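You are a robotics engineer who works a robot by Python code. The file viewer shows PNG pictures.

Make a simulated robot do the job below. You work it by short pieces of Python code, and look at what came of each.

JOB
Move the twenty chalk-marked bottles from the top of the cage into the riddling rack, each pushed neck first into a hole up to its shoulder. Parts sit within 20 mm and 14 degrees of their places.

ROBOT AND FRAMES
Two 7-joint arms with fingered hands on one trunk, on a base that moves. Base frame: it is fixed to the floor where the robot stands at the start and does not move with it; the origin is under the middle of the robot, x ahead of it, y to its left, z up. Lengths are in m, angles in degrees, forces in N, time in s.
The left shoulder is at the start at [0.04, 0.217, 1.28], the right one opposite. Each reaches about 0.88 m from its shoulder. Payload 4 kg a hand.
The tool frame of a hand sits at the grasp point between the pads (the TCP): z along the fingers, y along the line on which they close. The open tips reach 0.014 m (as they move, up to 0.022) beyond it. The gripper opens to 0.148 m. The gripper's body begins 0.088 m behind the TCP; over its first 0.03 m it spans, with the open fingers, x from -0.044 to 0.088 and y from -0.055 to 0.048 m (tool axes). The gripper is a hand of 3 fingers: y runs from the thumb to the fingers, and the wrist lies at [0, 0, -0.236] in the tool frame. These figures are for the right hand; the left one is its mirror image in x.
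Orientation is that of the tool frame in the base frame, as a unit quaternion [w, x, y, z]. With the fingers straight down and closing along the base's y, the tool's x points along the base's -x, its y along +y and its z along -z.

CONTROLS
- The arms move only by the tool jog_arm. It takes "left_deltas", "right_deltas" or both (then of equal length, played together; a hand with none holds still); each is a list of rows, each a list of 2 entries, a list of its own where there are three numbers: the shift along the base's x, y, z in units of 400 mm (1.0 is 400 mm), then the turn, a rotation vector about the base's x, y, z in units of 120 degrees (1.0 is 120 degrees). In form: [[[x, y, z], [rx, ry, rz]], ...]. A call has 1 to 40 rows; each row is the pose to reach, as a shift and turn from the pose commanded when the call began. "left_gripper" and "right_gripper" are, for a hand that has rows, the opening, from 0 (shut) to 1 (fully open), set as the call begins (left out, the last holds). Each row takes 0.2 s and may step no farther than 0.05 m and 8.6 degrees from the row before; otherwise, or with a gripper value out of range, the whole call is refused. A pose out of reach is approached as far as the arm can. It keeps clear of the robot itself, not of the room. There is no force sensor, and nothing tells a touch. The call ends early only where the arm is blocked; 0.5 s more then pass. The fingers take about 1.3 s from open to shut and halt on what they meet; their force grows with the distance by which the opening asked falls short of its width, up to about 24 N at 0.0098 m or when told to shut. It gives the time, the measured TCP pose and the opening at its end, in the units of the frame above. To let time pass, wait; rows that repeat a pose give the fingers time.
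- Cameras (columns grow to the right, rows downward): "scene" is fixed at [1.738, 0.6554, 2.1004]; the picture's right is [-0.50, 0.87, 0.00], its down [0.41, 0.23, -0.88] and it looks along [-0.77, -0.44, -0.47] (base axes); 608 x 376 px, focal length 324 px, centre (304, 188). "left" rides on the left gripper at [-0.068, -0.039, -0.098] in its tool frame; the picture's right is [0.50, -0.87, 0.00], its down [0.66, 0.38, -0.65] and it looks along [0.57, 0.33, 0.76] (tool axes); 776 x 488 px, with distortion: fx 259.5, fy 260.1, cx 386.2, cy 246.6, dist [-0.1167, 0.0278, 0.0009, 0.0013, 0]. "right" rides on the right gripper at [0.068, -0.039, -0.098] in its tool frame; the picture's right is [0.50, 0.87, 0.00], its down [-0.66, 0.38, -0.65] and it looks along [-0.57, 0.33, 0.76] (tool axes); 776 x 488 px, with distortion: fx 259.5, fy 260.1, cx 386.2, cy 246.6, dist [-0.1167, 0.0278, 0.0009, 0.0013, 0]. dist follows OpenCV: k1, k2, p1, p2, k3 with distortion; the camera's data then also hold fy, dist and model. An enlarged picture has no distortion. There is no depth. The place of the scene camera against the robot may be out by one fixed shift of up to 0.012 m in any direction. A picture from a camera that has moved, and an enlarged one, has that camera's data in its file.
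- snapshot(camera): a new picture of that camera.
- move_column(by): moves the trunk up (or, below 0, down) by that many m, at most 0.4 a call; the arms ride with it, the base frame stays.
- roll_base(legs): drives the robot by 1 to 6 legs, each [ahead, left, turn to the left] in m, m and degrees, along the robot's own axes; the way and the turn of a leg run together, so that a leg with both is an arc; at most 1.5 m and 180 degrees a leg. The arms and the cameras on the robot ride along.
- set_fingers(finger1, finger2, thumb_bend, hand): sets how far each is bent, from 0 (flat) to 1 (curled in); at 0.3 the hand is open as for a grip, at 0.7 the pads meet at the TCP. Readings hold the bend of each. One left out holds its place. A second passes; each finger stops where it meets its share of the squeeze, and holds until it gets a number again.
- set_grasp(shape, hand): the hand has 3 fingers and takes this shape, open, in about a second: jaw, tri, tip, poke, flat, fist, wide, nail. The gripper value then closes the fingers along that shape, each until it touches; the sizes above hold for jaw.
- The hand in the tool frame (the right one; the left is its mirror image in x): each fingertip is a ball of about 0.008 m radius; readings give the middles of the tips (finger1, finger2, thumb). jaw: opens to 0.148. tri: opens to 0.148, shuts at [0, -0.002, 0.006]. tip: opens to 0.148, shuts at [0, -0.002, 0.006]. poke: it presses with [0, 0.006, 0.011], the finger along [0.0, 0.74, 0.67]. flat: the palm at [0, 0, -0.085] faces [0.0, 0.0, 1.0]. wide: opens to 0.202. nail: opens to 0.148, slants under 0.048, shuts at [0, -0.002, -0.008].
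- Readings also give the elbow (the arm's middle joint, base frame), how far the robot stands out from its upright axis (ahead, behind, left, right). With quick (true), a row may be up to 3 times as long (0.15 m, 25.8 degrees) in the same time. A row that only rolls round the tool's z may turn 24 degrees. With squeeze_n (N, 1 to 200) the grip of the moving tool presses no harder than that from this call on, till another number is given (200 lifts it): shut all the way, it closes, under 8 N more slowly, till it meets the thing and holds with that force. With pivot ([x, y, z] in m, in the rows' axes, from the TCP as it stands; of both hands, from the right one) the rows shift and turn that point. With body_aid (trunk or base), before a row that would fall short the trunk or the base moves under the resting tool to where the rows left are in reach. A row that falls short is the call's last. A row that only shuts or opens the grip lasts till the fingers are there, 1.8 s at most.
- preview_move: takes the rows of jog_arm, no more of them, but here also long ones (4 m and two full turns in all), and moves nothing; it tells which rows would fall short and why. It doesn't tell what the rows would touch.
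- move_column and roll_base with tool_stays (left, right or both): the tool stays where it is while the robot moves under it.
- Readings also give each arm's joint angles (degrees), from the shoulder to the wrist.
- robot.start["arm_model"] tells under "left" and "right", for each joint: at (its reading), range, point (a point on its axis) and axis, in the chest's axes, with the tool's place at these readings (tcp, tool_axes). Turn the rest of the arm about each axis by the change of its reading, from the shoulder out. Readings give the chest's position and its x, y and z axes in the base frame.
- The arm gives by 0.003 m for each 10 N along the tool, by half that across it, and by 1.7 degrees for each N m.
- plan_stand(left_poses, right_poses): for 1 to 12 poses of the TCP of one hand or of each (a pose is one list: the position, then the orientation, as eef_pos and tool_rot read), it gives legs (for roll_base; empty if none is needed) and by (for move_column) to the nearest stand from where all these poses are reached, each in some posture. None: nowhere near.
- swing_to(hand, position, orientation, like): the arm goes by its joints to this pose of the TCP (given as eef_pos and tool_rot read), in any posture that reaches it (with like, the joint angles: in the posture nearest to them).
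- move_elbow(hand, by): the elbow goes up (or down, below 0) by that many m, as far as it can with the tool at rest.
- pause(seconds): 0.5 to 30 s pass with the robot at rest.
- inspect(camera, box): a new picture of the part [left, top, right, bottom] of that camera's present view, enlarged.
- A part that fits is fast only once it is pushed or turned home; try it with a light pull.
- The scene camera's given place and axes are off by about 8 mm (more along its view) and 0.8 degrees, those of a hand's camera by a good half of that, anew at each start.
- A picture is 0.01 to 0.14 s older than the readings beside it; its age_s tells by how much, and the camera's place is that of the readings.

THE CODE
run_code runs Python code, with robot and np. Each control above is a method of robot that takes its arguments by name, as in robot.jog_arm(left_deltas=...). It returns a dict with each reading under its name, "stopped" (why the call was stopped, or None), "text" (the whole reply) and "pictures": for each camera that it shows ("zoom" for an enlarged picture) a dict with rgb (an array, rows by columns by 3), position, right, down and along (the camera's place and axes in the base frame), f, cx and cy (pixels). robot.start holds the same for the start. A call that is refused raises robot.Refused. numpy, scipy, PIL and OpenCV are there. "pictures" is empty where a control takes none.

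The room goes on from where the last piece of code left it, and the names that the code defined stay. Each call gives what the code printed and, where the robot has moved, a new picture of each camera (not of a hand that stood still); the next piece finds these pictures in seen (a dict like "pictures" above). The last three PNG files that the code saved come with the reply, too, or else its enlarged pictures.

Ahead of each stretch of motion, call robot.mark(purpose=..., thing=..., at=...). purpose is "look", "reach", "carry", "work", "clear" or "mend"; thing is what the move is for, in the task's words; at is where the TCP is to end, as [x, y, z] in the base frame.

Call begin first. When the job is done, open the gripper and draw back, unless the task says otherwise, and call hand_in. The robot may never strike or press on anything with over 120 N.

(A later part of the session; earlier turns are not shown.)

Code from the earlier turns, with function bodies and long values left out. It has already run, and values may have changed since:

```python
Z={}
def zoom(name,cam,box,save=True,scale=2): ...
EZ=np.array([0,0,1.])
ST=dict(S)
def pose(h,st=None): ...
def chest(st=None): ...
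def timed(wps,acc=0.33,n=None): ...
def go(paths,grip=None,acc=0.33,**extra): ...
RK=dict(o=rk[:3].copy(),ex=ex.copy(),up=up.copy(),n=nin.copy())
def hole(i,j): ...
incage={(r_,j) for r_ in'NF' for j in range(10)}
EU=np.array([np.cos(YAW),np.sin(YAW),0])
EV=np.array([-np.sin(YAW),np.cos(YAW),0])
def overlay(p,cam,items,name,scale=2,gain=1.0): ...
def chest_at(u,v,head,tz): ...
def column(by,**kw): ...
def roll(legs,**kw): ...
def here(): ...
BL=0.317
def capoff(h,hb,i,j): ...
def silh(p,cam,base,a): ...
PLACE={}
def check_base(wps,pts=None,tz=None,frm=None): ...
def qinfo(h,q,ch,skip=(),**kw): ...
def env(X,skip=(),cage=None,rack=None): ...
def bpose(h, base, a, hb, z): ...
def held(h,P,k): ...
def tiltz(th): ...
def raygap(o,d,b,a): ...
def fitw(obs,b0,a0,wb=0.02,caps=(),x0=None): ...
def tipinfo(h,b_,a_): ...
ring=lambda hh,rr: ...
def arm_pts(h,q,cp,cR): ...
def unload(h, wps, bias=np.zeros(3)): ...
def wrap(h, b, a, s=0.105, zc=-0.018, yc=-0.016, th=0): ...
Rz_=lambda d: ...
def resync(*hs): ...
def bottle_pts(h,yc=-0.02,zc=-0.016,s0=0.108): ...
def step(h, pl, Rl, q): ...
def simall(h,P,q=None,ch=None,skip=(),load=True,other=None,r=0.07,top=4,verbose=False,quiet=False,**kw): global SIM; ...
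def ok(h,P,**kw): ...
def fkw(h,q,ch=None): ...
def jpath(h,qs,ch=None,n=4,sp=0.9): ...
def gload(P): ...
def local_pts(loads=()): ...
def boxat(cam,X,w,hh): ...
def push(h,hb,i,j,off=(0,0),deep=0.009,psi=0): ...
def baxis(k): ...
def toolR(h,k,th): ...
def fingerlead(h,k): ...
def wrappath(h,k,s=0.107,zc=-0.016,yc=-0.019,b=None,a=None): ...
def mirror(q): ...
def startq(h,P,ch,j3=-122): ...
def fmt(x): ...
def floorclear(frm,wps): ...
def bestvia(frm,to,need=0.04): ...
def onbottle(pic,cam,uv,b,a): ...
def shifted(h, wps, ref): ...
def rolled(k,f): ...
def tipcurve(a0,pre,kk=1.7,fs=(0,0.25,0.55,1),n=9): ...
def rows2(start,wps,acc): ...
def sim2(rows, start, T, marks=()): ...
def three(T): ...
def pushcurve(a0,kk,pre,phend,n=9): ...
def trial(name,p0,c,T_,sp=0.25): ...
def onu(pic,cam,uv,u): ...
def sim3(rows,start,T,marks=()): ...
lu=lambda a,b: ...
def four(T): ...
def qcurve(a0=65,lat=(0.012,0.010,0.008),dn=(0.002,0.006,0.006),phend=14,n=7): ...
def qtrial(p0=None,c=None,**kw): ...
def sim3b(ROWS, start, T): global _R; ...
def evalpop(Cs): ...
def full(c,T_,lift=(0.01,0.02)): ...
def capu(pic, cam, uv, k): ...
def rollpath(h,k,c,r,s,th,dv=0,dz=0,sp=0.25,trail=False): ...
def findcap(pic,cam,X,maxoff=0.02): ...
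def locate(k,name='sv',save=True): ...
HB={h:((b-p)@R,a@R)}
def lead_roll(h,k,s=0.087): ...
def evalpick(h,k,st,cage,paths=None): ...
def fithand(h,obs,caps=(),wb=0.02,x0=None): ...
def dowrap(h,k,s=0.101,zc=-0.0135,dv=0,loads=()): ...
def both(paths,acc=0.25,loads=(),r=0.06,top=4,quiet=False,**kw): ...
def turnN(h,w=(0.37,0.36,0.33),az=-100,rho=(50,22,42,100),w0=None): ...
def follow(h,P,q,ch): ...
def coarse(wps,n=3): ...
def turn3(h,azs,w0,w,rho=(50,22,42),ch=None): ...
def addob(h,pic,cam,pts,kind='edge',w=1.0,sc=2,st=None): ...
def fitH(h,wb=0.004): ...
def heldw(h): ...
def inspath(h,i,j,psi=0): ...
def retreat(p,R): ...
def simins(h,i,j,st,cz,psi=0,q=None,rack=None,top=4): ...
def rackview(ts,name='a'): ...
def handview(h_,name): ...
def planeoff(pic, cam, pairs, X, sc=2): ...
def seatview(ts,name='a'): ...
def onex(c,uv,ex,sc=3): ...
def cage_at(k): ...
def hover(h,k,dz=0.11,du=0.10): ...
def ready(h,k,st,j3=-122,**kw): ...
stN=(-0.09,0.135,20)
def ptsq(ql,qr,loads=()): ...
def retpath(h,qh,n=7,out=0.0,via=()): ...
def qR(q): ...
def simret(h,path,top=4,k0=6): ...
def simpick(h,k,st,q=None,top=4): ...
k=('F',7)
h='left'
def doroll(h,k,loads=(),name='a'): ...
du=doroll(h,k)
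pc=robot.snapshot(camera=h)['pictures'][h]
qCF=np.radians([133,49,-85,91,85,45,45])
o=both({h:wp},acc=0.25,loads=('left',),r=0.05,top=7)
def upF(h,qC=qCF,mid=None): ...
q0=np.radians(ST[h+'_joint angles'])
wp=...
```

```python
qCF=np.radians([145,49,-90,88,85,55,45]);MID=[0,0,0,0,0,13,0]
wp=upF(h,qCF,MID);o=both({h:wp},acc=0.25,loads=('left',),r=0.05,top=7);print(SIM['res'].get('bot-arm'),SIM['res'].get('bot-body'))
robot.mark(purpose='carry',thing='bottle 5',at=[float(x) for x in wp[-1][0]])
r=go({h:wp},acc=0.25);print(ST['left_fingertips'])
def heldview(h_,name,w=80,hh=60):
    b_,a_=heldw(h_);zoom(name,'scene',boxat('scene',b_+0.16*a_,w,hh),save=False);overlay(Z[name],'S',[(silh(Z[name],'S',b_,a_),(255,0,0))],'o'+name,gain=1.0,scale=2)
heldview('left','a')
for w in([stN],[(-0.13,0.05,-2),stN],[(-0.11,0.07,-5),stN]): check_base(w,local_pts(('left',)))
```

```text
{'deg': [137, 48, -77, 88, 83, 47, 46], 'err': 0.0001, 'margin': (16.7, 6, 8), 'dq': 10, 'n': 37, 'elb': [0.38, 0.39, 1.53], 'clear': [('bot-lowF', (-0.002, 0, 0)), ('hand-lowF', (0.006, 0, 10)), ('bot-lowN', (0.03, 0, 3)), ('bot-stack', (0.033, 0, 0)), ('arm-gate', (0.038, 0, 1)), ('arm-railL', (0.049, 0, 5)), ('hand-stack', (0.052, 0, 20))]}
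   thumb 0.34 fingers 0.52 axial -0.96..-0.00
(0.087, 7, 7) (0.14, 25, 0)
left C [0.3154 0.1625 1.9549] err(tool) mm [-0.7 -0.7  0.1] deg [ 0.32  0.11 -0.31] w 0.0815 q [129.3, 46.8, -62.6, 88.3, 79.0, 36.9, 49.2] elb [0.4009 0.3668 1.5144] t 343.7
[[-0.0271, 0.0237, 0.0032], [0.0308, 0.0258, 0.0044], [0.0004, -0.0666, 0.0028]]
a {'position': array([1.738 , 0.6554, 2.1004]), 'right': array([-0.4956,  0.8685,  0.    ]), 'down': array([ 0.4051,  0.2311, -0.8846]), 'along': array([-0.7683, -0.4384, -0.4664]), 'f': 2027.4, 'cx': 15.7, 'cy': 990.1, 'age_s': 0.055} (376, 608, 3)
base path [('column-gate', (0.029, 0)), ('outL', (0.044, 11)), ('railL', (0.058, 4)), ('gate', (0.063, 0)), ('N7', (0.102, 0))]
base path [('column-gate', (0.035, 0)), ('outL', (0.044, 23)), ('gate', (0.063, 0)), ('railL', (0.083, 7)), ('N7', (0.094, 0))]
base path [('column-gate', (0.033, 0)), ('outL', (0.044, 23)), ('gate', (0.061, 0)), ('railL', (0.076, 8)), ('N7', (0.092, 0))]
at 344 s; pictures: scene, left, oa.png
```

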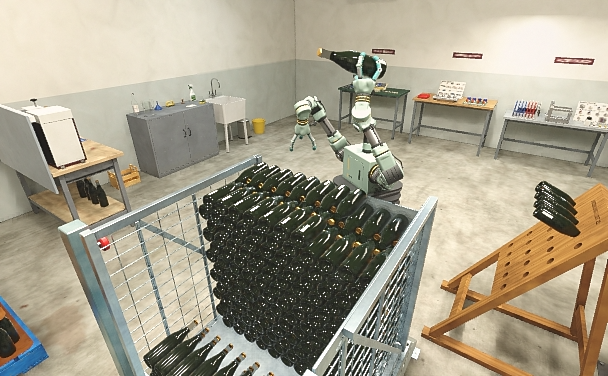

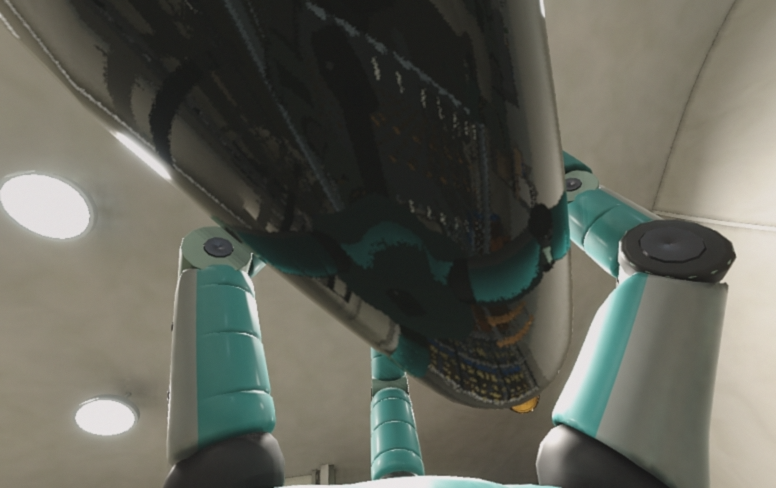

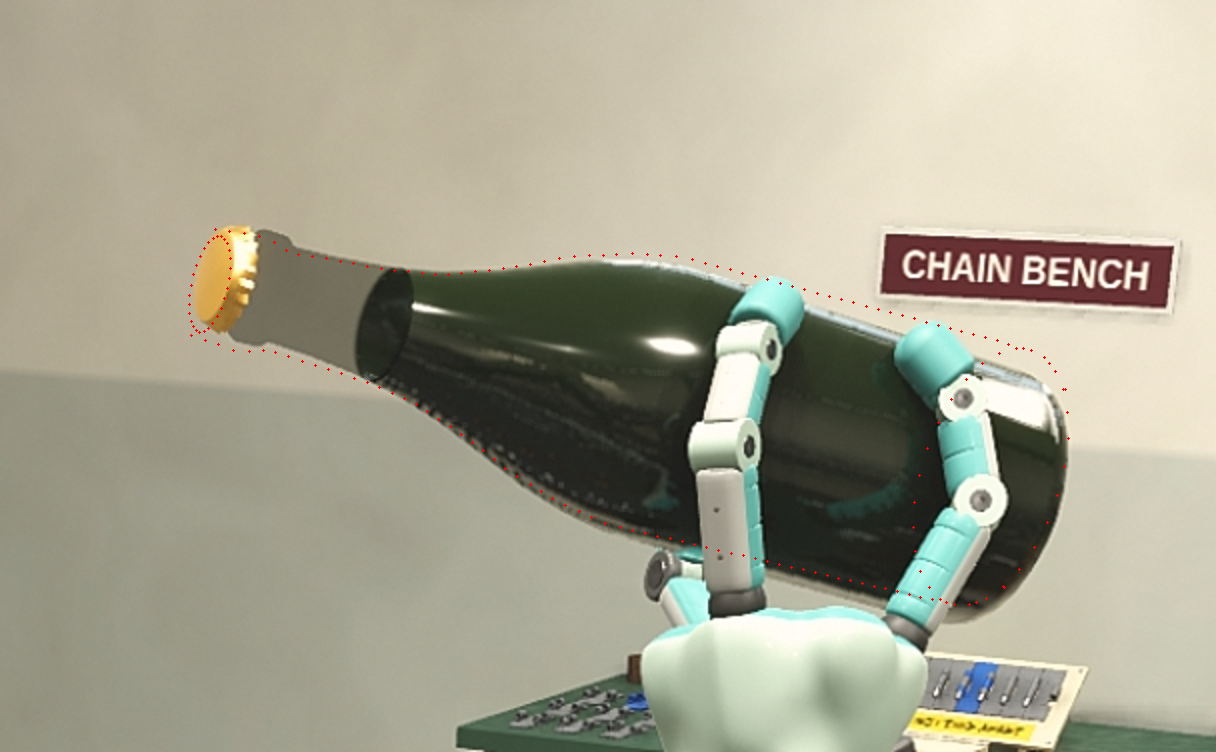

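```python
OB={'left':[],'right':[]}
addob('left',Z['a'],'S',[(213,280)],'cap');addob('left',Z['a'],'S',[(330,258),(640,261),(860,318),(1020,368),(330,363),(600,526),(860,603),(1068,460)],w=0.7)
k=('N',7);h='right'
legs=check_base([stN],local_pts(('left',)))
robot.mark(purpose='reach',thing='bottle 6',at=[float(x) for x in lead_roll(h,k)[0][-1][0]])
r=roll(legs);print(here());resync()
simpick(h,k,here());du=locate(k,'b');heldview('left','a')
```

```text
base path [('column-gate', (0.029, 0)), ('outL', (0.044, 11)), ('railL', (0.058, 4)), ('gate', (0.063, 0)), ('N7', (0.102, 0))]
base (array([-0.0893,  0.1345]), np.float64(19.93414959179674)) [-0.0828, 0.1413, 16.0] out [0.457, 0.276, 0.543, 0.409] t 346.5
(np.float64(-0.08928445007376666), np.float64(0.1345410419371679), np.float64(19.93414959179674))
(np.float64(-0.08928445007376666), np.float64(0.1345410419371679), np.float64(19.93414959179674)) margins [25, 34, 33, 36, 67, 30, 21] end [117, 14, -100, 91, -97, 105, 151] [('body', 0.076), ('N5', 0.079), ('gate', 0.095), ('N4', 0.1)]
('N', 7) cap area 0.72 miss 1.5 mm, shift along u -1.0 mm
a {'position': array([1.738 , 0.6554, 2.1004]), 'right': array([-0.4956,  0.8685,  0.    ]), 'down': array([ 0.4051,  0.2311, -0.8846]), 'along': array([-0.7683, -0.4384, -0.4664]), 'f': 2027.4, 'cx': -598.4, 'cy': 983.9, 'age_s': 0.044} (376, 608, 3)
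at 347 s; pictures: scene, right, left, o2.png, oa.png
```

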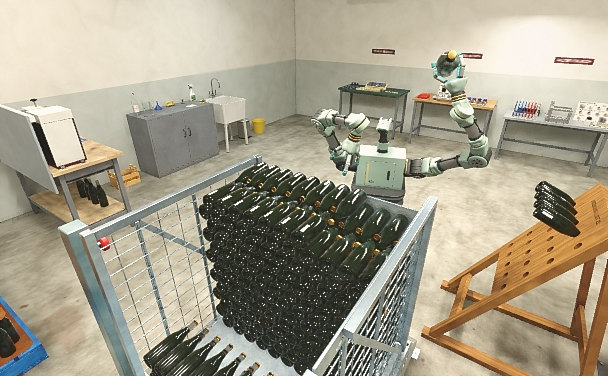

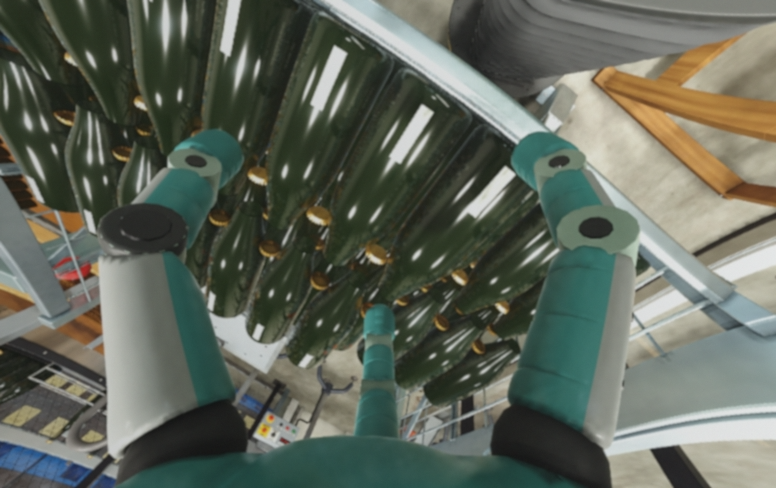

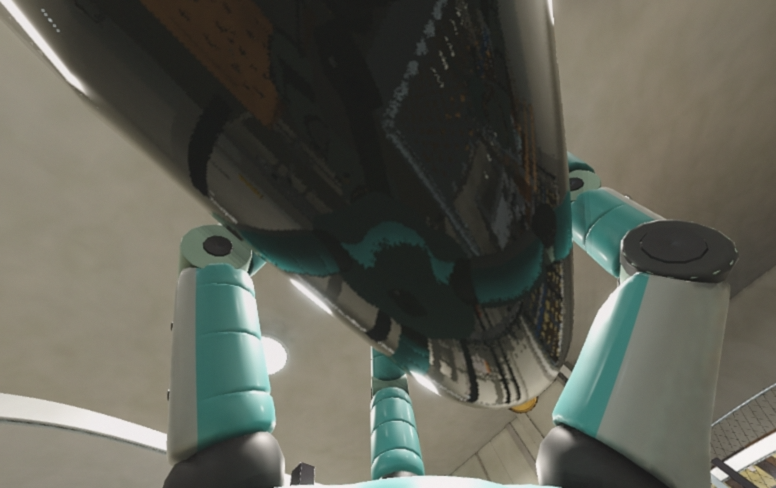

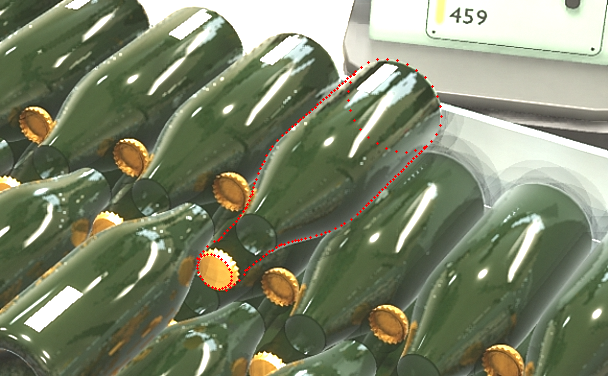

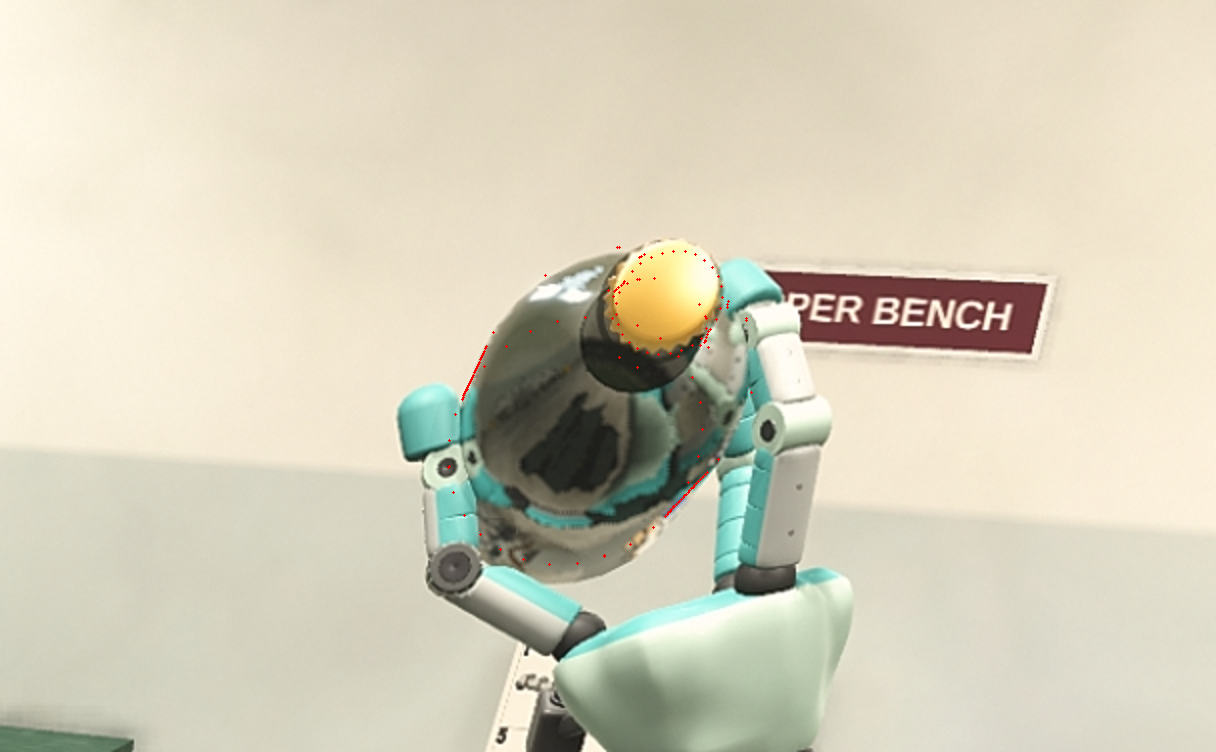

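```python
addob('left',Z['a'],'S',[(667,292)],'cap');addob('left',Z['a'],'S',[(560,271),(495,335),(560,583),(640,553),(700,490)],w=0.7);fitH('left')
du=doroll(h,k,loads=())
```

```text
left s0 0.0986 yc,zc [-0.0197 -0.0184] tilt y,z [0.7 1.7] cap [ 0.2183 -0.0169 -0.0117] res [-1.1 -0.  -0.6 -0.   0.3  0.1 -0.7 -0.7  0.7 -0.4  0.7  0.   0.4 -0.3  0.  -0.2  0.5]
{'deg': [132, 11, -107, 83, -94, 125, 131], 'err': 0.0001, 'margin': (19.2, 1, 0), 'dq': 5, 'n': 25, 'elb': [0.3, 0.0, 1.57], 'clear': [('hand-N6', (-0.005, 11, 20)), ('hand-N5', (0.02, 10, 20)), ('hand-gate', (0.034, 11, 0)), ('hand-lowN', (0.037, 11, 0))]}
right C [0.3392 0.2305 1.3504] err(tool) mm [ 1.8  1.7 -0.3] deg [ 0.4  -0.06  0.16] w 0.1095 q [132.2, 10.9, -107.1, 84.1, -93.4, 125.2, 132.0] elb [0.2903 0.0007 1.5721] t 352.1
('N', 7) cap area 0.77 miss 1.8 mm, shift along u -0.2 mm
at 352 s; pictures: scene, right, o2.png
```

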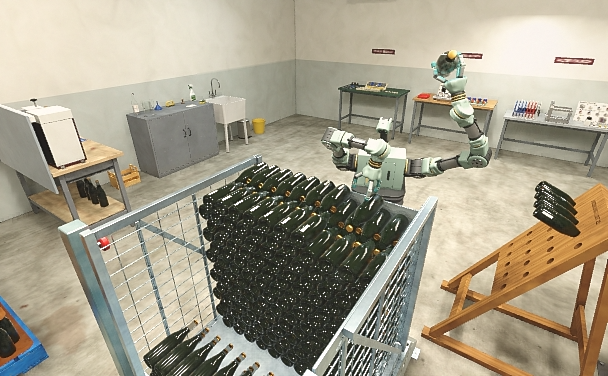

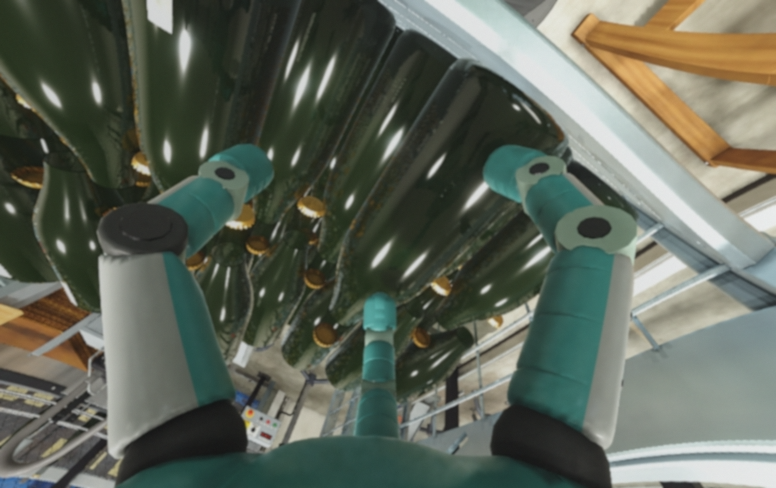

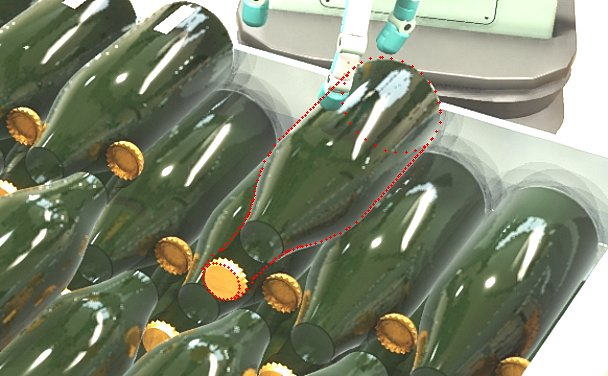

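```python
PLACE[k]=(PLACE[k][0]+0.8*du*EU,PLACE[k][1])
dowrap(h,k,s=0.100)
incage.discard(k);PLACE.pop(k)
qCN=np.radians([130,55,-78,90,82,45,52])
def upN(h,azs=(-129,-131,-145),w0=(0.38,0.365,0.335),w=(0.37,0.375,0.335),qC=None):
    p,R=pose(h);u1=[(p+0.008*EZ,R,0.1,0.002),(p+0.04*EZ+0.004*EU,R,0.4,0.02),(p+0.125*EZ-0.03*EV,R,0.7)]
    return u1+turn3(h,azs,w0,w)+[(*fkw(h,qCN if qC is None else qC),0.9)]
q0=np.radians(ST[h+'_joint angles'])
for azs in[(-129,-131,-145),(-122,-128,-145),(-115,-125,-140)]:
    wp=upN(h,azs);print(azs);both({h:wp},acc=0.25,loads=('left','right'),r=0.05,top=9)
```

```text
{'deg': [117, 14, -100, 91, -97, 105, 151], 'err': 0.0001, 'margin': (21.4, 7, 9), 'dq': 4, 'n': 10, 'elb': [0.34, -0.0, 1.49], 'clear': [('hand-N7', (0.001, 9, 23)), ('hand-lowN', (0.004, 9, 0)), ('hand-gate', (0.026, 7, 0)), ('hand-lowF', (0.048, 9, 10)), ('hand-stack', (0.049, 9, 0))]}
right C [0.3543 0.2778 1.2539] err(tool) mm [1.3 0.7 0. ] deg [ 0.04 -0.51  0.07] w 0.1432 q [117.2, 14.9, -99.6, 92.8, -97.3, 104.5, 151.9] elb [ 0.3445 -0.0061  1.4937] t 355.4
right C [0.3545 0.2781 1.2539] err(tool) mm [1.2 1.1 0. ] deg [ 0.04 -0.51  0.07] w 0.1034 q [117.3, 14.9, -99.7, 92.8, -97.3, 104.6, 151.9] elb [ 0.3445 -0.0061  1.4937] t 357.4
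  tips [[0.0476, 0.0298, 0.0064], [-0.0475, 0.0296, 0.0049], [0.0003, -0.0694, 0.0065]] [0.44, 0.44, 0.38]
s 0.053 r 0.0525 dir [-0.    0.92 -0.38] [0.   0.92 0.39]
s 0.148 r 0.0517 dir [ 0.    0.94 -0.34] [0.   0.94 0.35]
s 0.101 r 0.0545 dir [ 0.   -0.93 -0.37] [ 0.   -0.93  0.37]
[ 0.0006 -0.0187 -0.0135]
(-129, -131, -145)
{'deg': [132, 55, -80, 90, 82, 46, 52], 'err': 0.0001, 'margin': (20.4, 6, 20), 'dq': 10, 'n': 41, 'elb': [0.28, -0.26, 1.49], 'clear': [('bot-gate', (-0.021, 0, 0)), ('bot-lowN', (-0.001, 0, 0)), ('hand-lowN', (0.008, 0, 0)), ('bot-lowF', (0.032, 0, 3)), ('bot-stack', (0.034, 0, 0)), ('hand-gate', (0.041, 0, 2)), ('hand-stack', (0.054, 0, 20)), ('bot-arm', (0.062, 20, 0)), ('bot-N6', (0.067, 10, 0))]}
   thumb 0.54 fingers -0.01 axial 0.00..0.90
(-122, -128, -145)
{'deg': [125, 54, -69, 90, 80, 40, 53], 'err': 0.0001, 'margin': (21.1, 7, 0), 'dq': 9, 'n': 41, 'elb': [0.29, -0.25, 1.48], 'clear': [('bot-gate', (-0.021, 0, 0)), ('bot-lowN', (-0.001, 0, 0)), ('hand-lowN', (0.008, 0, 0)), ('bot-lowF', (0.032, 0, 3)), ('bot-stack', (0.034, 0, 0)), ('hand-gate', (0.041, 0, 2)), ('hand-stack', (0.054, 0, 20)), ('bot-N6', (0.068, 10, 0)), ('hand-lowF', (0.07, 0, 10))]}
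   thumb 0.54 fingers -0.01 axial 0.00..0.90
(-115, -125, -140)
{'deg': [118, 52, -58, 90, 77, 33, 55], 'err': 0.0001, 'margin': (21.1, 7, 0), 'dq': 9, 'n': 40, 'elb': [0.31, -0.24, 1.46], 'clear': [('bot-gate', (-0.021, 0, 0)), ('bot-lowN', (-0.001, 0, 0)), ('hand-lowN', (0.008, 0, 0)), ('bot-lowF', (0.032, 0, 3)), ('bot-stack', (0.034, 0, 0)), ('hand-gate', (0.041, 0, 2)), ('hand-stack', (0.054, 0, 20)), ('arm-N3', (0.065, 29, 4)), ('bot-N6', (0.069, 10, 0))]}
   thumb 0.55 fingers -0.01 axial 0.01..0.90
at 357 s; pictures: scene, right
```

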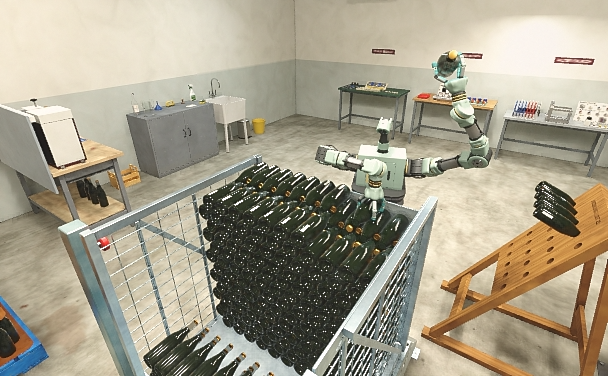

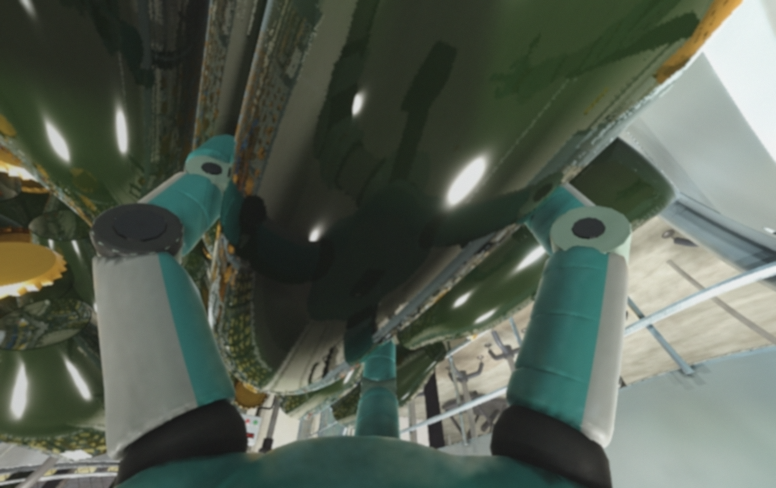

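```python
def liftN(h,name,azs=(-127,-130,-145),**kw):
    p,R=pose(h);wp=upN(h,azs,**kw)
    robot.mark(purpose='carry',thing=name,at=[float(x) for x in wp[-1][0]])
    r=go({h:[(p+0.008*EZ,R,0.07,0.002),(p+0.022*EZ+0.002*EU,R,0.2)]},acc=0.15)
    if ST[h+'_gripper_width']>0.092 or ST[h+'_gripper_width']<0.07: print('not closed in',ST[h+'_fingertips']);return
    wp=wp[2:];both({h:wp},acc=0.25,loads=('left','right'),r=0.05,top=5)
    assert SIM['margin'][0]>14 and abs(SIM['deg'][4]-80)<15
    r=go({h:wp},acc=0.25);print(ST[h+'_fingertips']);heldview(h,'a')
liftN(h,'bottle 6')
```

```text
right C [0.3574 0.2771 1.2764] err(tool) mm [ 0.3  0.  -0.5] deg [0.17 0.06 0.07] w 0.0844 q [119.6, 14.8, -99.2, 90.8, -95.9, 106.9, 149.2] elb [ 0.3369 -0.0082  1.5091] t 360.0
{'deg': [129, 55, -77, 90, 82, 44, 52], 'err': 0.0, 'margin': (22.6, 6, 18), 'dq': 9, 'n': 39, 'elb': [0.28, -0.26, 1.49], 'clear': [('bot-gate', (-0.001, 0, 0)), ('bot-lowN', (0.023, 0, 0)), ('hand-lowN', (0.035, 0, 10)), ('hand-gate', (0.055, 0, 1)), ('bot-lowF', (0.056, 0, 3))]}
   thumb 0.54 fingers -0.00 axial -0.00..0.90
right C [ 0.3261 -0.0179  1.9103] err(tool) mm [ 2.8 -0.4  1.6] deg [ 0.2  -0.16 -0.22] w 0.0794 q [128.2, 54.7, -73.5, 91.4, 84.0, 41.3, 50.0] elb [ 0.2832 -0.26    1.4866] t 369.8
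[[0.0253, 0.0266, 0.0044], [-0.0243, 0.0281, 0.0046], [0.0003, -0.0672, 0.0028]]
a {'position': array([1.738 , 0.6554, 2.1004]), 'right': array([-0.4956,  0.8685,  0.    ]), 'down': array([ 0.4051,  0.2311, -0.8846]), 'along': array([-0.7683, -0.4384, -0.4664]), 'f': 2027.4, 'cx': 153.6, 'cy': 914.9, 'age_s': 0.102} (376, 608, 3)
at 370 s; pictures: scene, right, left, oa.png
```

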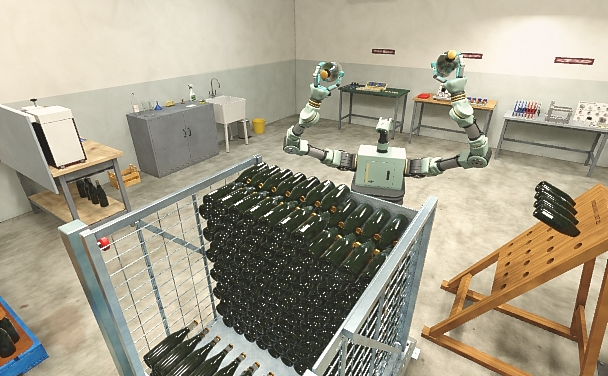

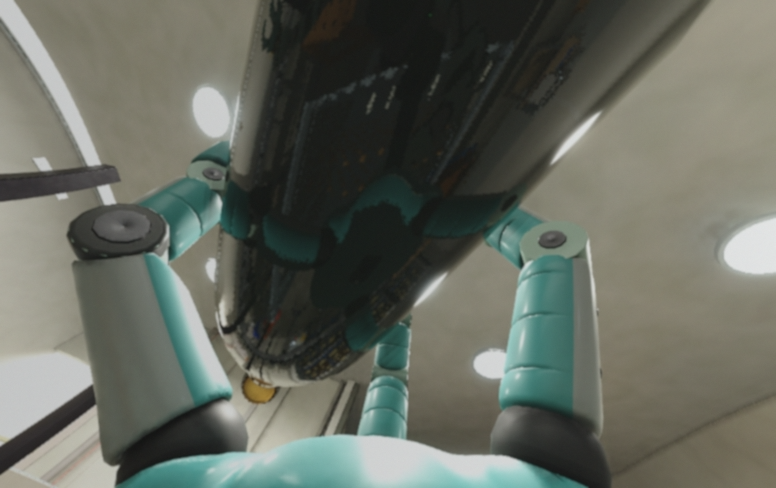

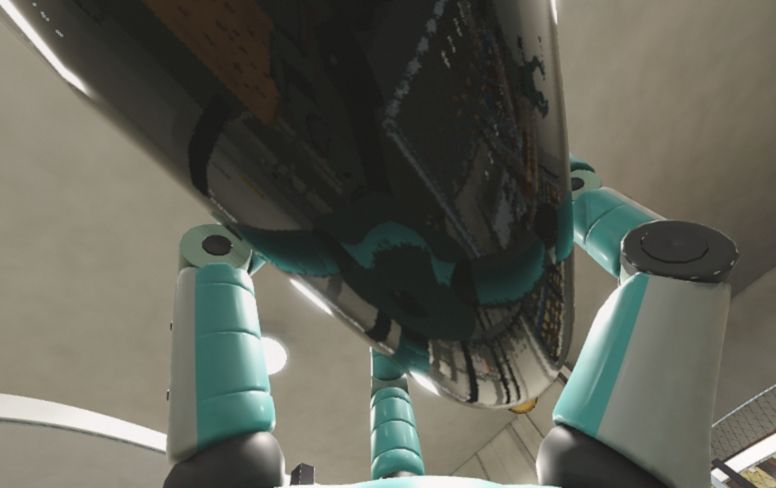

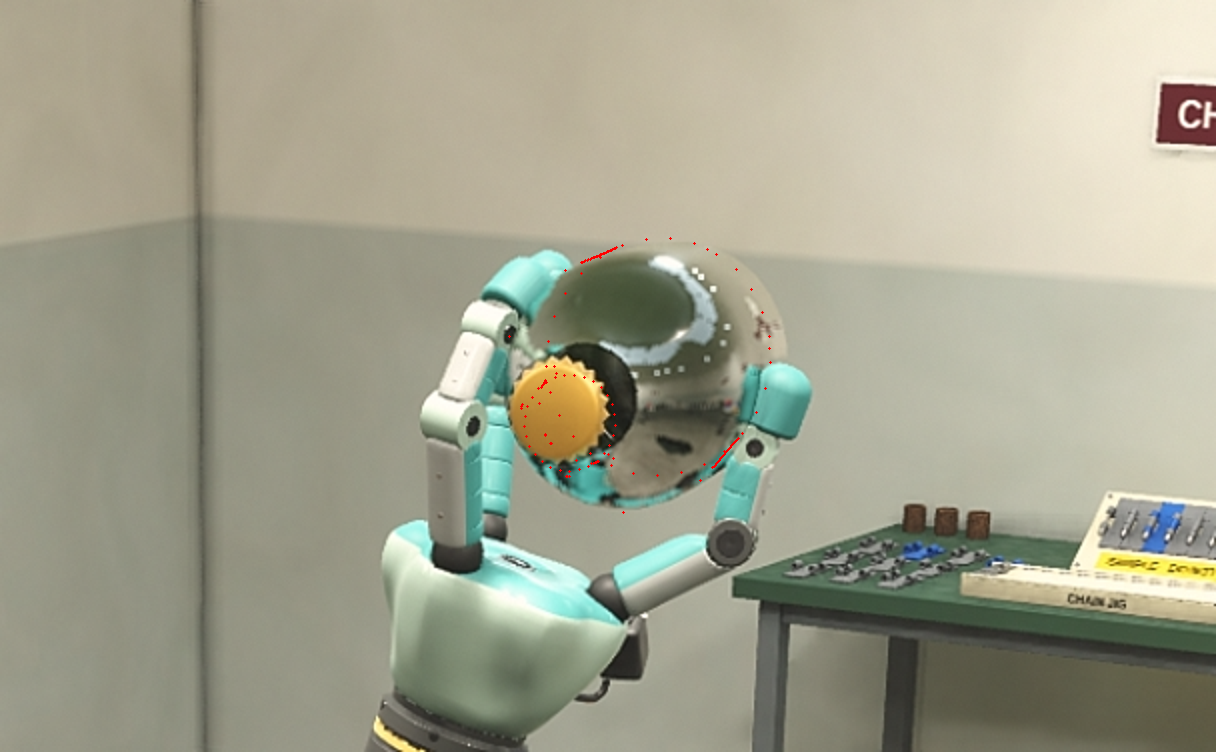

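```python
addob('right',Z['a'],'S',[(556,411)],'cap');addob('right',Z['a'],'S',[(600,253),(680,240),(765,290),(786,345),(700,484),(620,508),(560,490)],w=0.7);fitH('right')
def simboth(TS,st,cz,psi={},top=3):
    ch=chest_at(*st,cz-1.28);Ps={};X={}
    for h_,t in TS.items():
        q=np.radians(ST[h_+'_joint angles']);ps=psi.get(h_,0)
        wp=[(*fkw(h_,q,ch),1)]+inspath(h_,*t,ps);pu=push(h_,HB[h_],*t,psi=ps)
        A=timed(wp,n=14);Ps[h_]=A[::len(A)//7][:7]+A[-1:]+[w[:2] for w in pu]+[w[:2] for w in retreat(*pu[-1][:2])]
        simall(h_,Ps[h_],q=q,ch=ch,load=False,r=0.055,cage=(),quiet=True);X[h_]=SIM['X']
    for h_ in TS:
        o='left' if h_=='right' else 'right';simall(h_,Ps[h_],q=np.radians(ST[h_+'_joint angles']),ch=ch,load=False,r=0.055,cage=(),quiet=True,other=X.get(o),top=top)
        print(st,cz,h_,'err',SIM['err'],'m',SIM['margin'],'seat',np.round(np.degrees(SIM['Q'][-4])).astype(int).tolist(),[(a,b[0]) for a,b in SIM['clear']])
TS={'left':(2,2),'right':(3,4)}
for st,cz in[((-0.5,0.37,90),0.97),((-0.45,0.36,90),0.97),((-0.45,0.36,90),0.92),((-0.5,0.37,82),0.95)]: simboth(TS,st,cz)
```

```text
right s0 0.1005 yc,zc [-0.0213 -0.0119] tilt y,z [2.1 0.5] cap [-0.2163 -0.0135 -0.0099] res [ 0.1  0.   0.2  0.1 -0.4  0.1  0.5 -0.3 -0.1]
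(-0.5, 0.37, 90) 0.97 left err 0.0 m (11.2, 4, 4) seat [65, 8, -83, 66, 59, 99, 2] [('hand-board', 0.037), ('arm-board', 0.043), ('hand-r32', 0.075)]
(-0.5, 0.37, 90) 0.97 right err 0.0001 m (28.0, 4, 5) seat [81, 30, -87, 59, 73, 84, 38] [('hand-r33', 0.021), ('hand-board', 0.033), ('arm-board', 0.036)]
(-0.45, 0.36, 90) 0.97 left err 0.0 m (10.6, 4, 4) seat [64, 14, -82, 68, 59, 97, 7] [('hand-board', 0.037), ('arm-board', 0.043), ('hand-r32', 0.075)]
(-0.45, 0.36, 90) 0.97 right err 0.0001 m (28.3, 4, 4) seat [82, 24, -87, 55, 74, 85, 35] [('hand-r33', 0.021), ('hand-board', 0.033), ('arm-board', 0.036)]
(-0.45, 0.36, 90) 0.92 left err 0.0001 m (11.8, 4, 5) seat [68, 16, -80, 74, 65, 92, 4] [('hand-board', 0.037), ('arm-board', 0.043), ('hand-r32', 0.075)]
(-0.45, 0.36, 90) 0.92 right err 0.0001 m (30.9, 4, 4) seat [86, 25, -86, 57, 78, 80, 34] [('hand-r33', 0.021), ('hand-board', 0.033), ('arm-board', 0.036)]
(-0.5, 0.37, 82) 0.95 left err 0.0001 m (8.7, 4, 4) seat [65, 20, -81, 79, 62, 100, -6] [('hand-board', 0.037), ('arm-board', 0.043), ('hand-r32', 0.075)]
(-0.5, 0.37, 82) 0.95 right err 0.0001 m (32.8, 4, 4) seat [84, 16, -88, 44, 73, 81, 47] [('hand-r33', 0.021), ('hand-board', 0.033), ('arm-board', 0.036)]
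at 370 s; pictures: none, as the robot has not moved
```

```python
stR=(-0.475,0.34,90);cz=0.95;simboth(TS,stR,cz)
def torack(stR,cz,name):
    via=bestvia(here(),stR);print(via);legs=check_base(via,local_pts(('left','right')))
    h_=list(TS)[0];robot.mark(purpose='carry',thing=name,at=[float(x) for x in inspath(h_,*TS[h_])[-1][0]])
    r=roll(legs)
    if not r.get('stopped'): r=column(cz-chest()[0][2])
    print(here());resync()
    for h_,n_ in(('right','a'),('left','b')):
        if h_ in TS: heldview(h_,n_,100,64)
torack(stR,cz,'bottles 5 and 6')
```

```text
(-0.475, 0.34, 90) 0.95 left err 0.0001 m (14.4, 4, 3) seat [67, 9, -82, 61, 62, 95, 9] [('hand-board', 0.037), ('arm-board', 0.043), ('hand-r32', 0.075)]
(-0.475, 0.34, 90) 0.95 right err 0.0001 m (32.9, 4, 4) seat [84, 22, -87, 45, 74, 81, 44] [('hand-r33', 0.021), ('hand-board', 0.033), ('arm-board', 0.036)]
[(np.float64(-0.1699999999999997), np.float64(0.09999999999999998), np.float64(82.9916188851834)), (-0.475, 0.34, 90)]
base path [('footR', (0.042, 21)), ('outL', (0.045, 0)), ('N6', (0.054, 7)), ('N5', (0.058, 4)), ('gate', (0.071, 7))]
base (array([-0.4831,  0.3397]), np.float64(90.97666604947862)) [-0.4561, 0.3673, 87.3] out [0.422, 0.276, 0.543, 0.572] t 375.9
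trunk [-0.121, 0.385] t 381.4
(np.float64(-0.48341698260303856), np.float64(0.3365872699974335), np.float64(90.97668016535016))
a {'position': array([1.738 , 0.6554, 2.1004]), 'right': array([-0.4956,  0.8685,  0.    ]), 'down': array([ 0.4051,  0.2311, -0.8846]), 'along': array([-0.7683, -0.4384, -0.4664]), 'f': 1900.6, 'cx': -871.0, 'cy': 428.9, 'age_s': 0.096} (376, 608, 3)
b {'position': array([1.738 , 0.6554, 2.1004]), 'right': array([-0.4956,  0.8685,  0.    ]), 'down': array([ 0.4051,  0.2311, -0.8846]), 'along': array([-0.7683, -0.4384, -0.4664]), 'f': 1900.6, 'cx': -847.5, 'cy': 616.9, 'age_s': 0.096} (376, 608, 3)
at 381 s; pictures: scene, right, left, oa.png, ob.png
```

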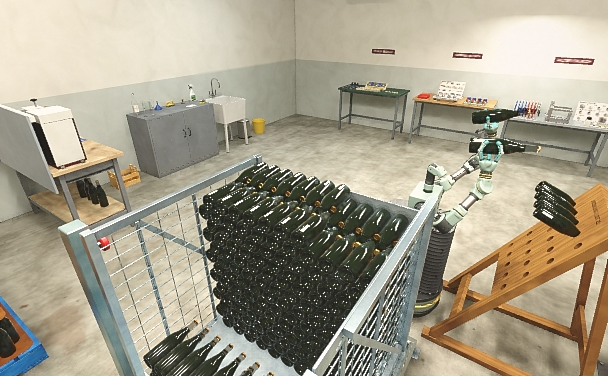

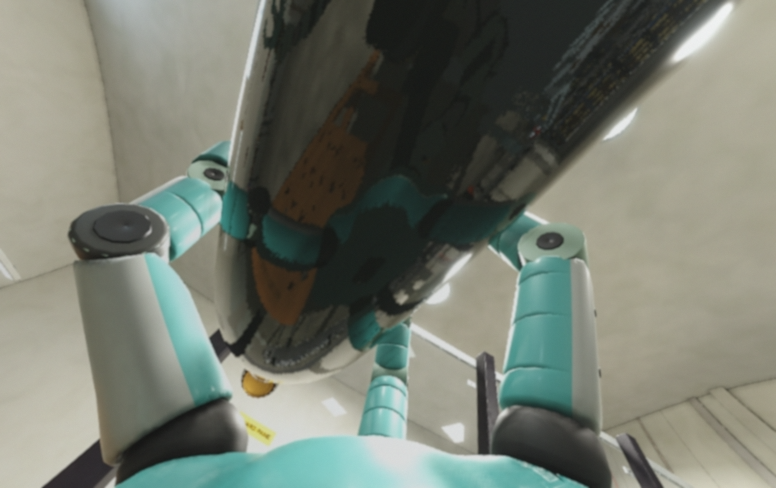

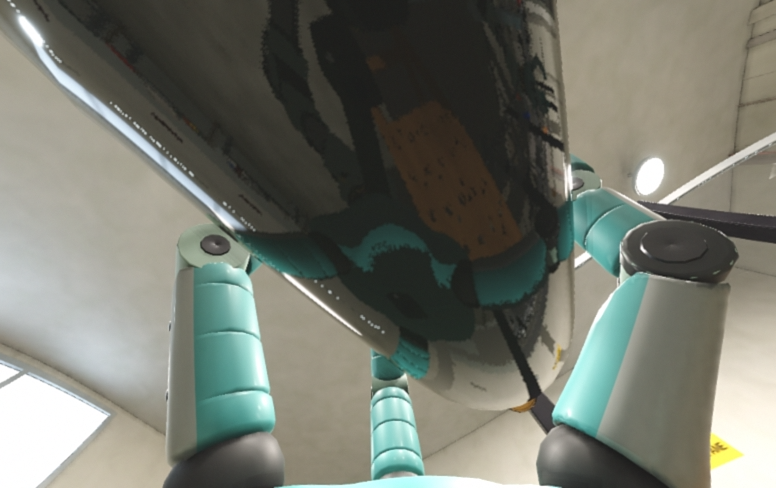

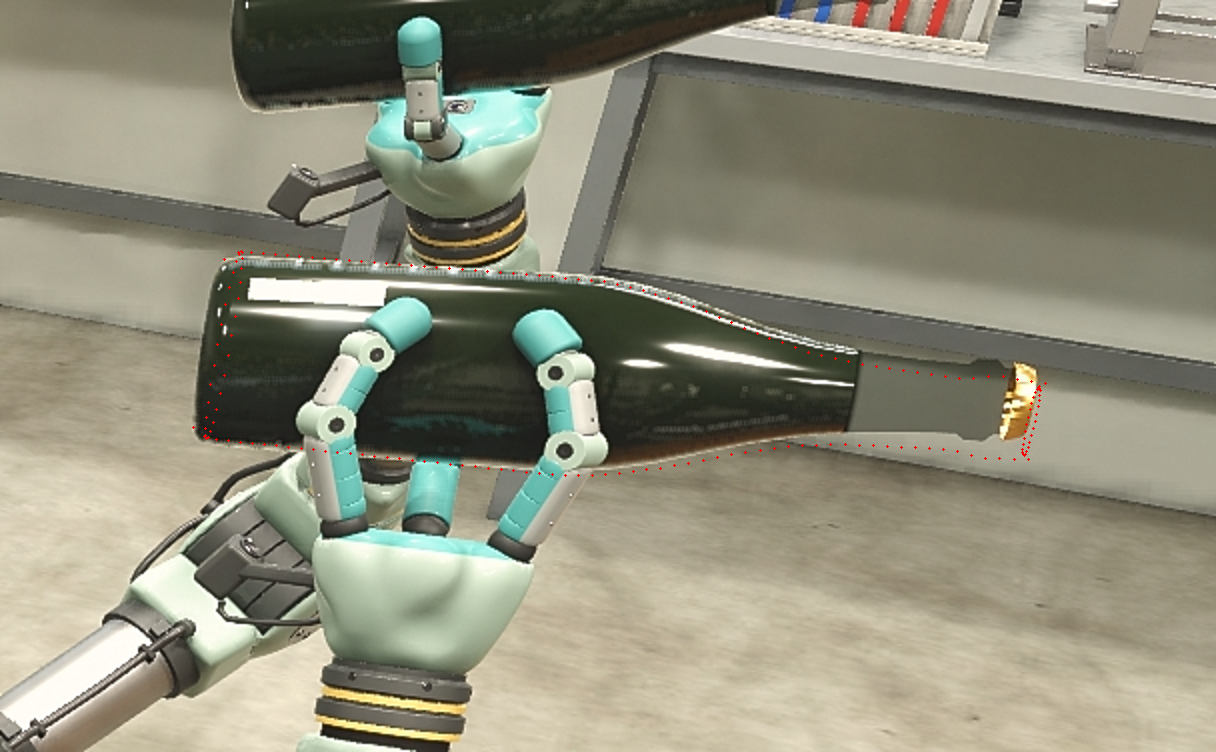

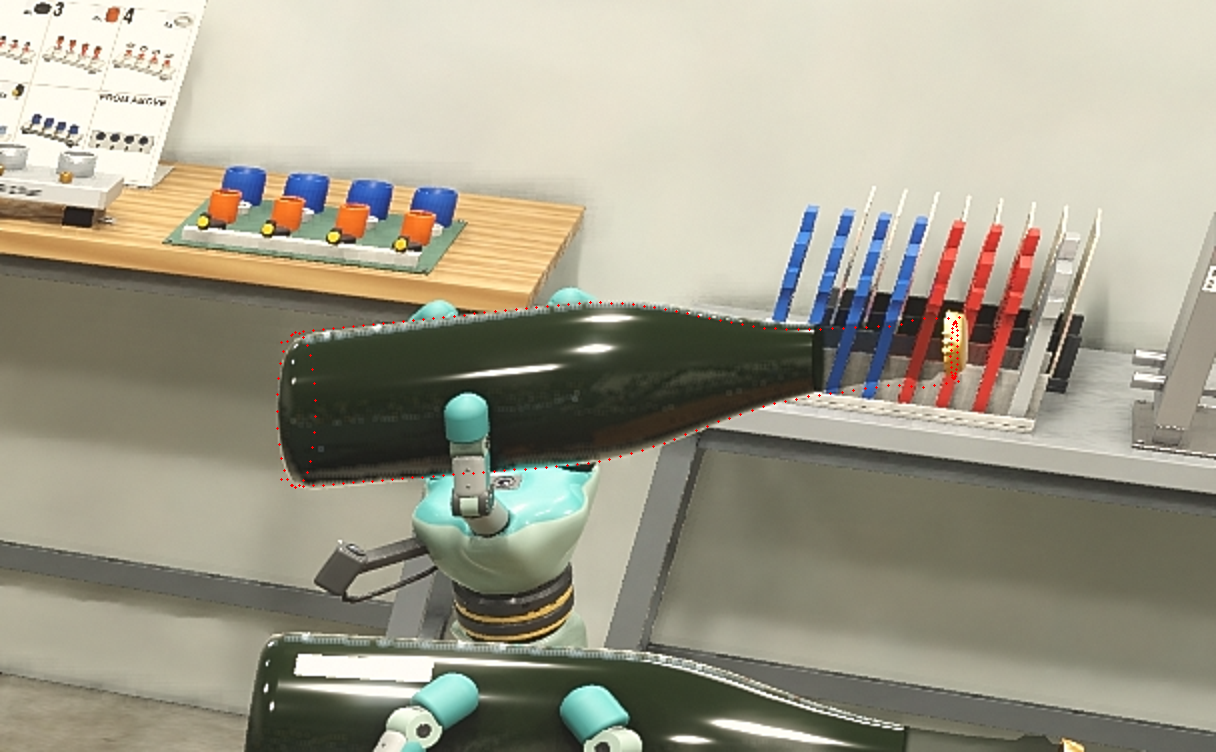

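```python
def age(h,f=0.35): OB[h]=[(a,o,d,w*f) for a,o,d,w in OB[h]]
age('right');age('left',0.7)
addob('right',Z['a'],'S',[(1028,402)],'cap');addob('right',Z['a'],'S',[(270,257),(600,274),(850,349),(240,446),(600,473),(840,432),(198,380)],w=0.7)
addob('left',Z['b'],'S',[(960,344)],'cap');addob('left',Z['b'],'S',[(330,329),(620,302),(800,323),(330,486),(600,459),(800,397),(278,410)],w=0.7)
fitH('right');fitH('left')
def capzoom(h_,name,w=150,hh=100):
    b_,a_=heldw(h_);c=h_[0].upper();zoom(name,h_,boxat(h_,b_+BL*a_,w,hh),save=False);pc=Z[name]
    t=np.linspace(0,2*np.pi,60)[:,None];e1=np.cross(a_,EZ);e1/=np.linalg.norm(e1);e2=np.cross(a_,e1);ring=np.cos(t)*e1+np.sin(t)*e2
    hp=np.vstack([hole(i,j)+0.0225*(np.cos(t)*RK['ex']+np.sin(t)*RK['up']) for i in range(4) for j in range(5)])
    overlay(pc,c,[(b_+(BL-0.006)*a_+0.016*ring,(255,0,0)),(hp,(0,255,255))],'o'+name,gain=1.3,scale=2)
def preins(psi={}):
    paths={h_:inspath(h_,*t,psi.get(h_,0)) for h_,t in TS.items()}
    both(paths,acc=0.25,loads=tuple(TS),r=0.055,top=3)
    r=go(paths,acc=0.25)
    with contextlib.redirect_stdout(io.StringIO()):
        rackview(TS)
        for h_,n_ in(('left','b'),('right','c')):
            if h_ in TS: capzoom(h_,n_)
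    for h_,t in TS.items(): capoff(h_,HB[h_],*t)
import io,contextlib
preins()
```

```text
right s0 0.1020 yc,zc [-0.0221 -0.0111] tilt y,z [2.1 2.3] cap [-0.2147 -0.0144 -0.0024] res [ 2.7  0.3 -0.2  0.6  0.1  0.1  0.1  0.4  0.6  0.5  0.9  0.2  0.7  0.1  0.1  1.3 -0.  -0.7]
left s0 0.0967 yc,zc [-0.019  -0.0184] tilt y,z [1.1 2. ] cap [ 0.2201 -0.0148 -0.0109] res [-2.1 -0.3 -1.1 -0.4  0.1  0.2  0.1 -0.3  0.4  0.3 -0.3  1.7  0.2  0.1  0.  -0.3  0.1  0.8 -0.7  0.  -0.2  1.2  0.5 -0.6  0.1 -2.1]
{'deg': [65, 17, -76, 101, 72, 90, -20], 'err': 0.0, 'margin': (15.7, 4, 10), 'dq': 11, 'n': 22, 'elb': [-0.78, 0.7, 0.81], 'clear': [('bot-r32', (0.007, 13, 7)), ('bot-r31', (0.024, 12, 7)), ('bot-board', (0.04, 21, 7))]}
   thumb 0.34 fingers 0.01 axial -0.21..0.50
{'deg': [89, 45, -83, 95, 93, 78, 13], 'err': 0.0001, 'margin': (33.0, 4, 11), 'dq': 5, 'n': 22, 'elb': [-0.04, 0.66, 0.95], 'clear': [('hand-r33', (0.035, 21, 25)), ('bot-board', (0.035, 21, 7)), ('bot-r33', (0.04, 21, 3))]}
   thumb 0.33 fingers 0.02 axial -0.51..0.04
left C [-0.5235  0.899   1.049 ] err(tool) mm [ 0.7  3.8 -0.6] deg [0.4  0.19 0.06] w 0.078 q [65.1, 18.0, -75.4, 103.7, 72.3, 89.0, -21.5] elb [-0.7905  0.6984  0.8084] t 387.4
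right C [-0.2308  0.9805  1.1782] err(tool) mm [-1.  -2.2 -0.7] deg [-0.18 -0.2   0.19] w 0.0783 q [88.6, 45.4, -82.3, 96.7, 93.5, 78.0, 11.0] elb [-0.0314  0.6608  0.9463] t 387.4
cap vs hole mm (right, up, in) [ -4.   -2.6 -34.3] axis deg [-0.   1.8]
cap vs hole mm (right, up, in) [ -3.   -2.6 -34.1] axis deg [-0.2  1.8]
at 387 s; pictures: scene, right, left, oa.png, ob.png, oc.png
```

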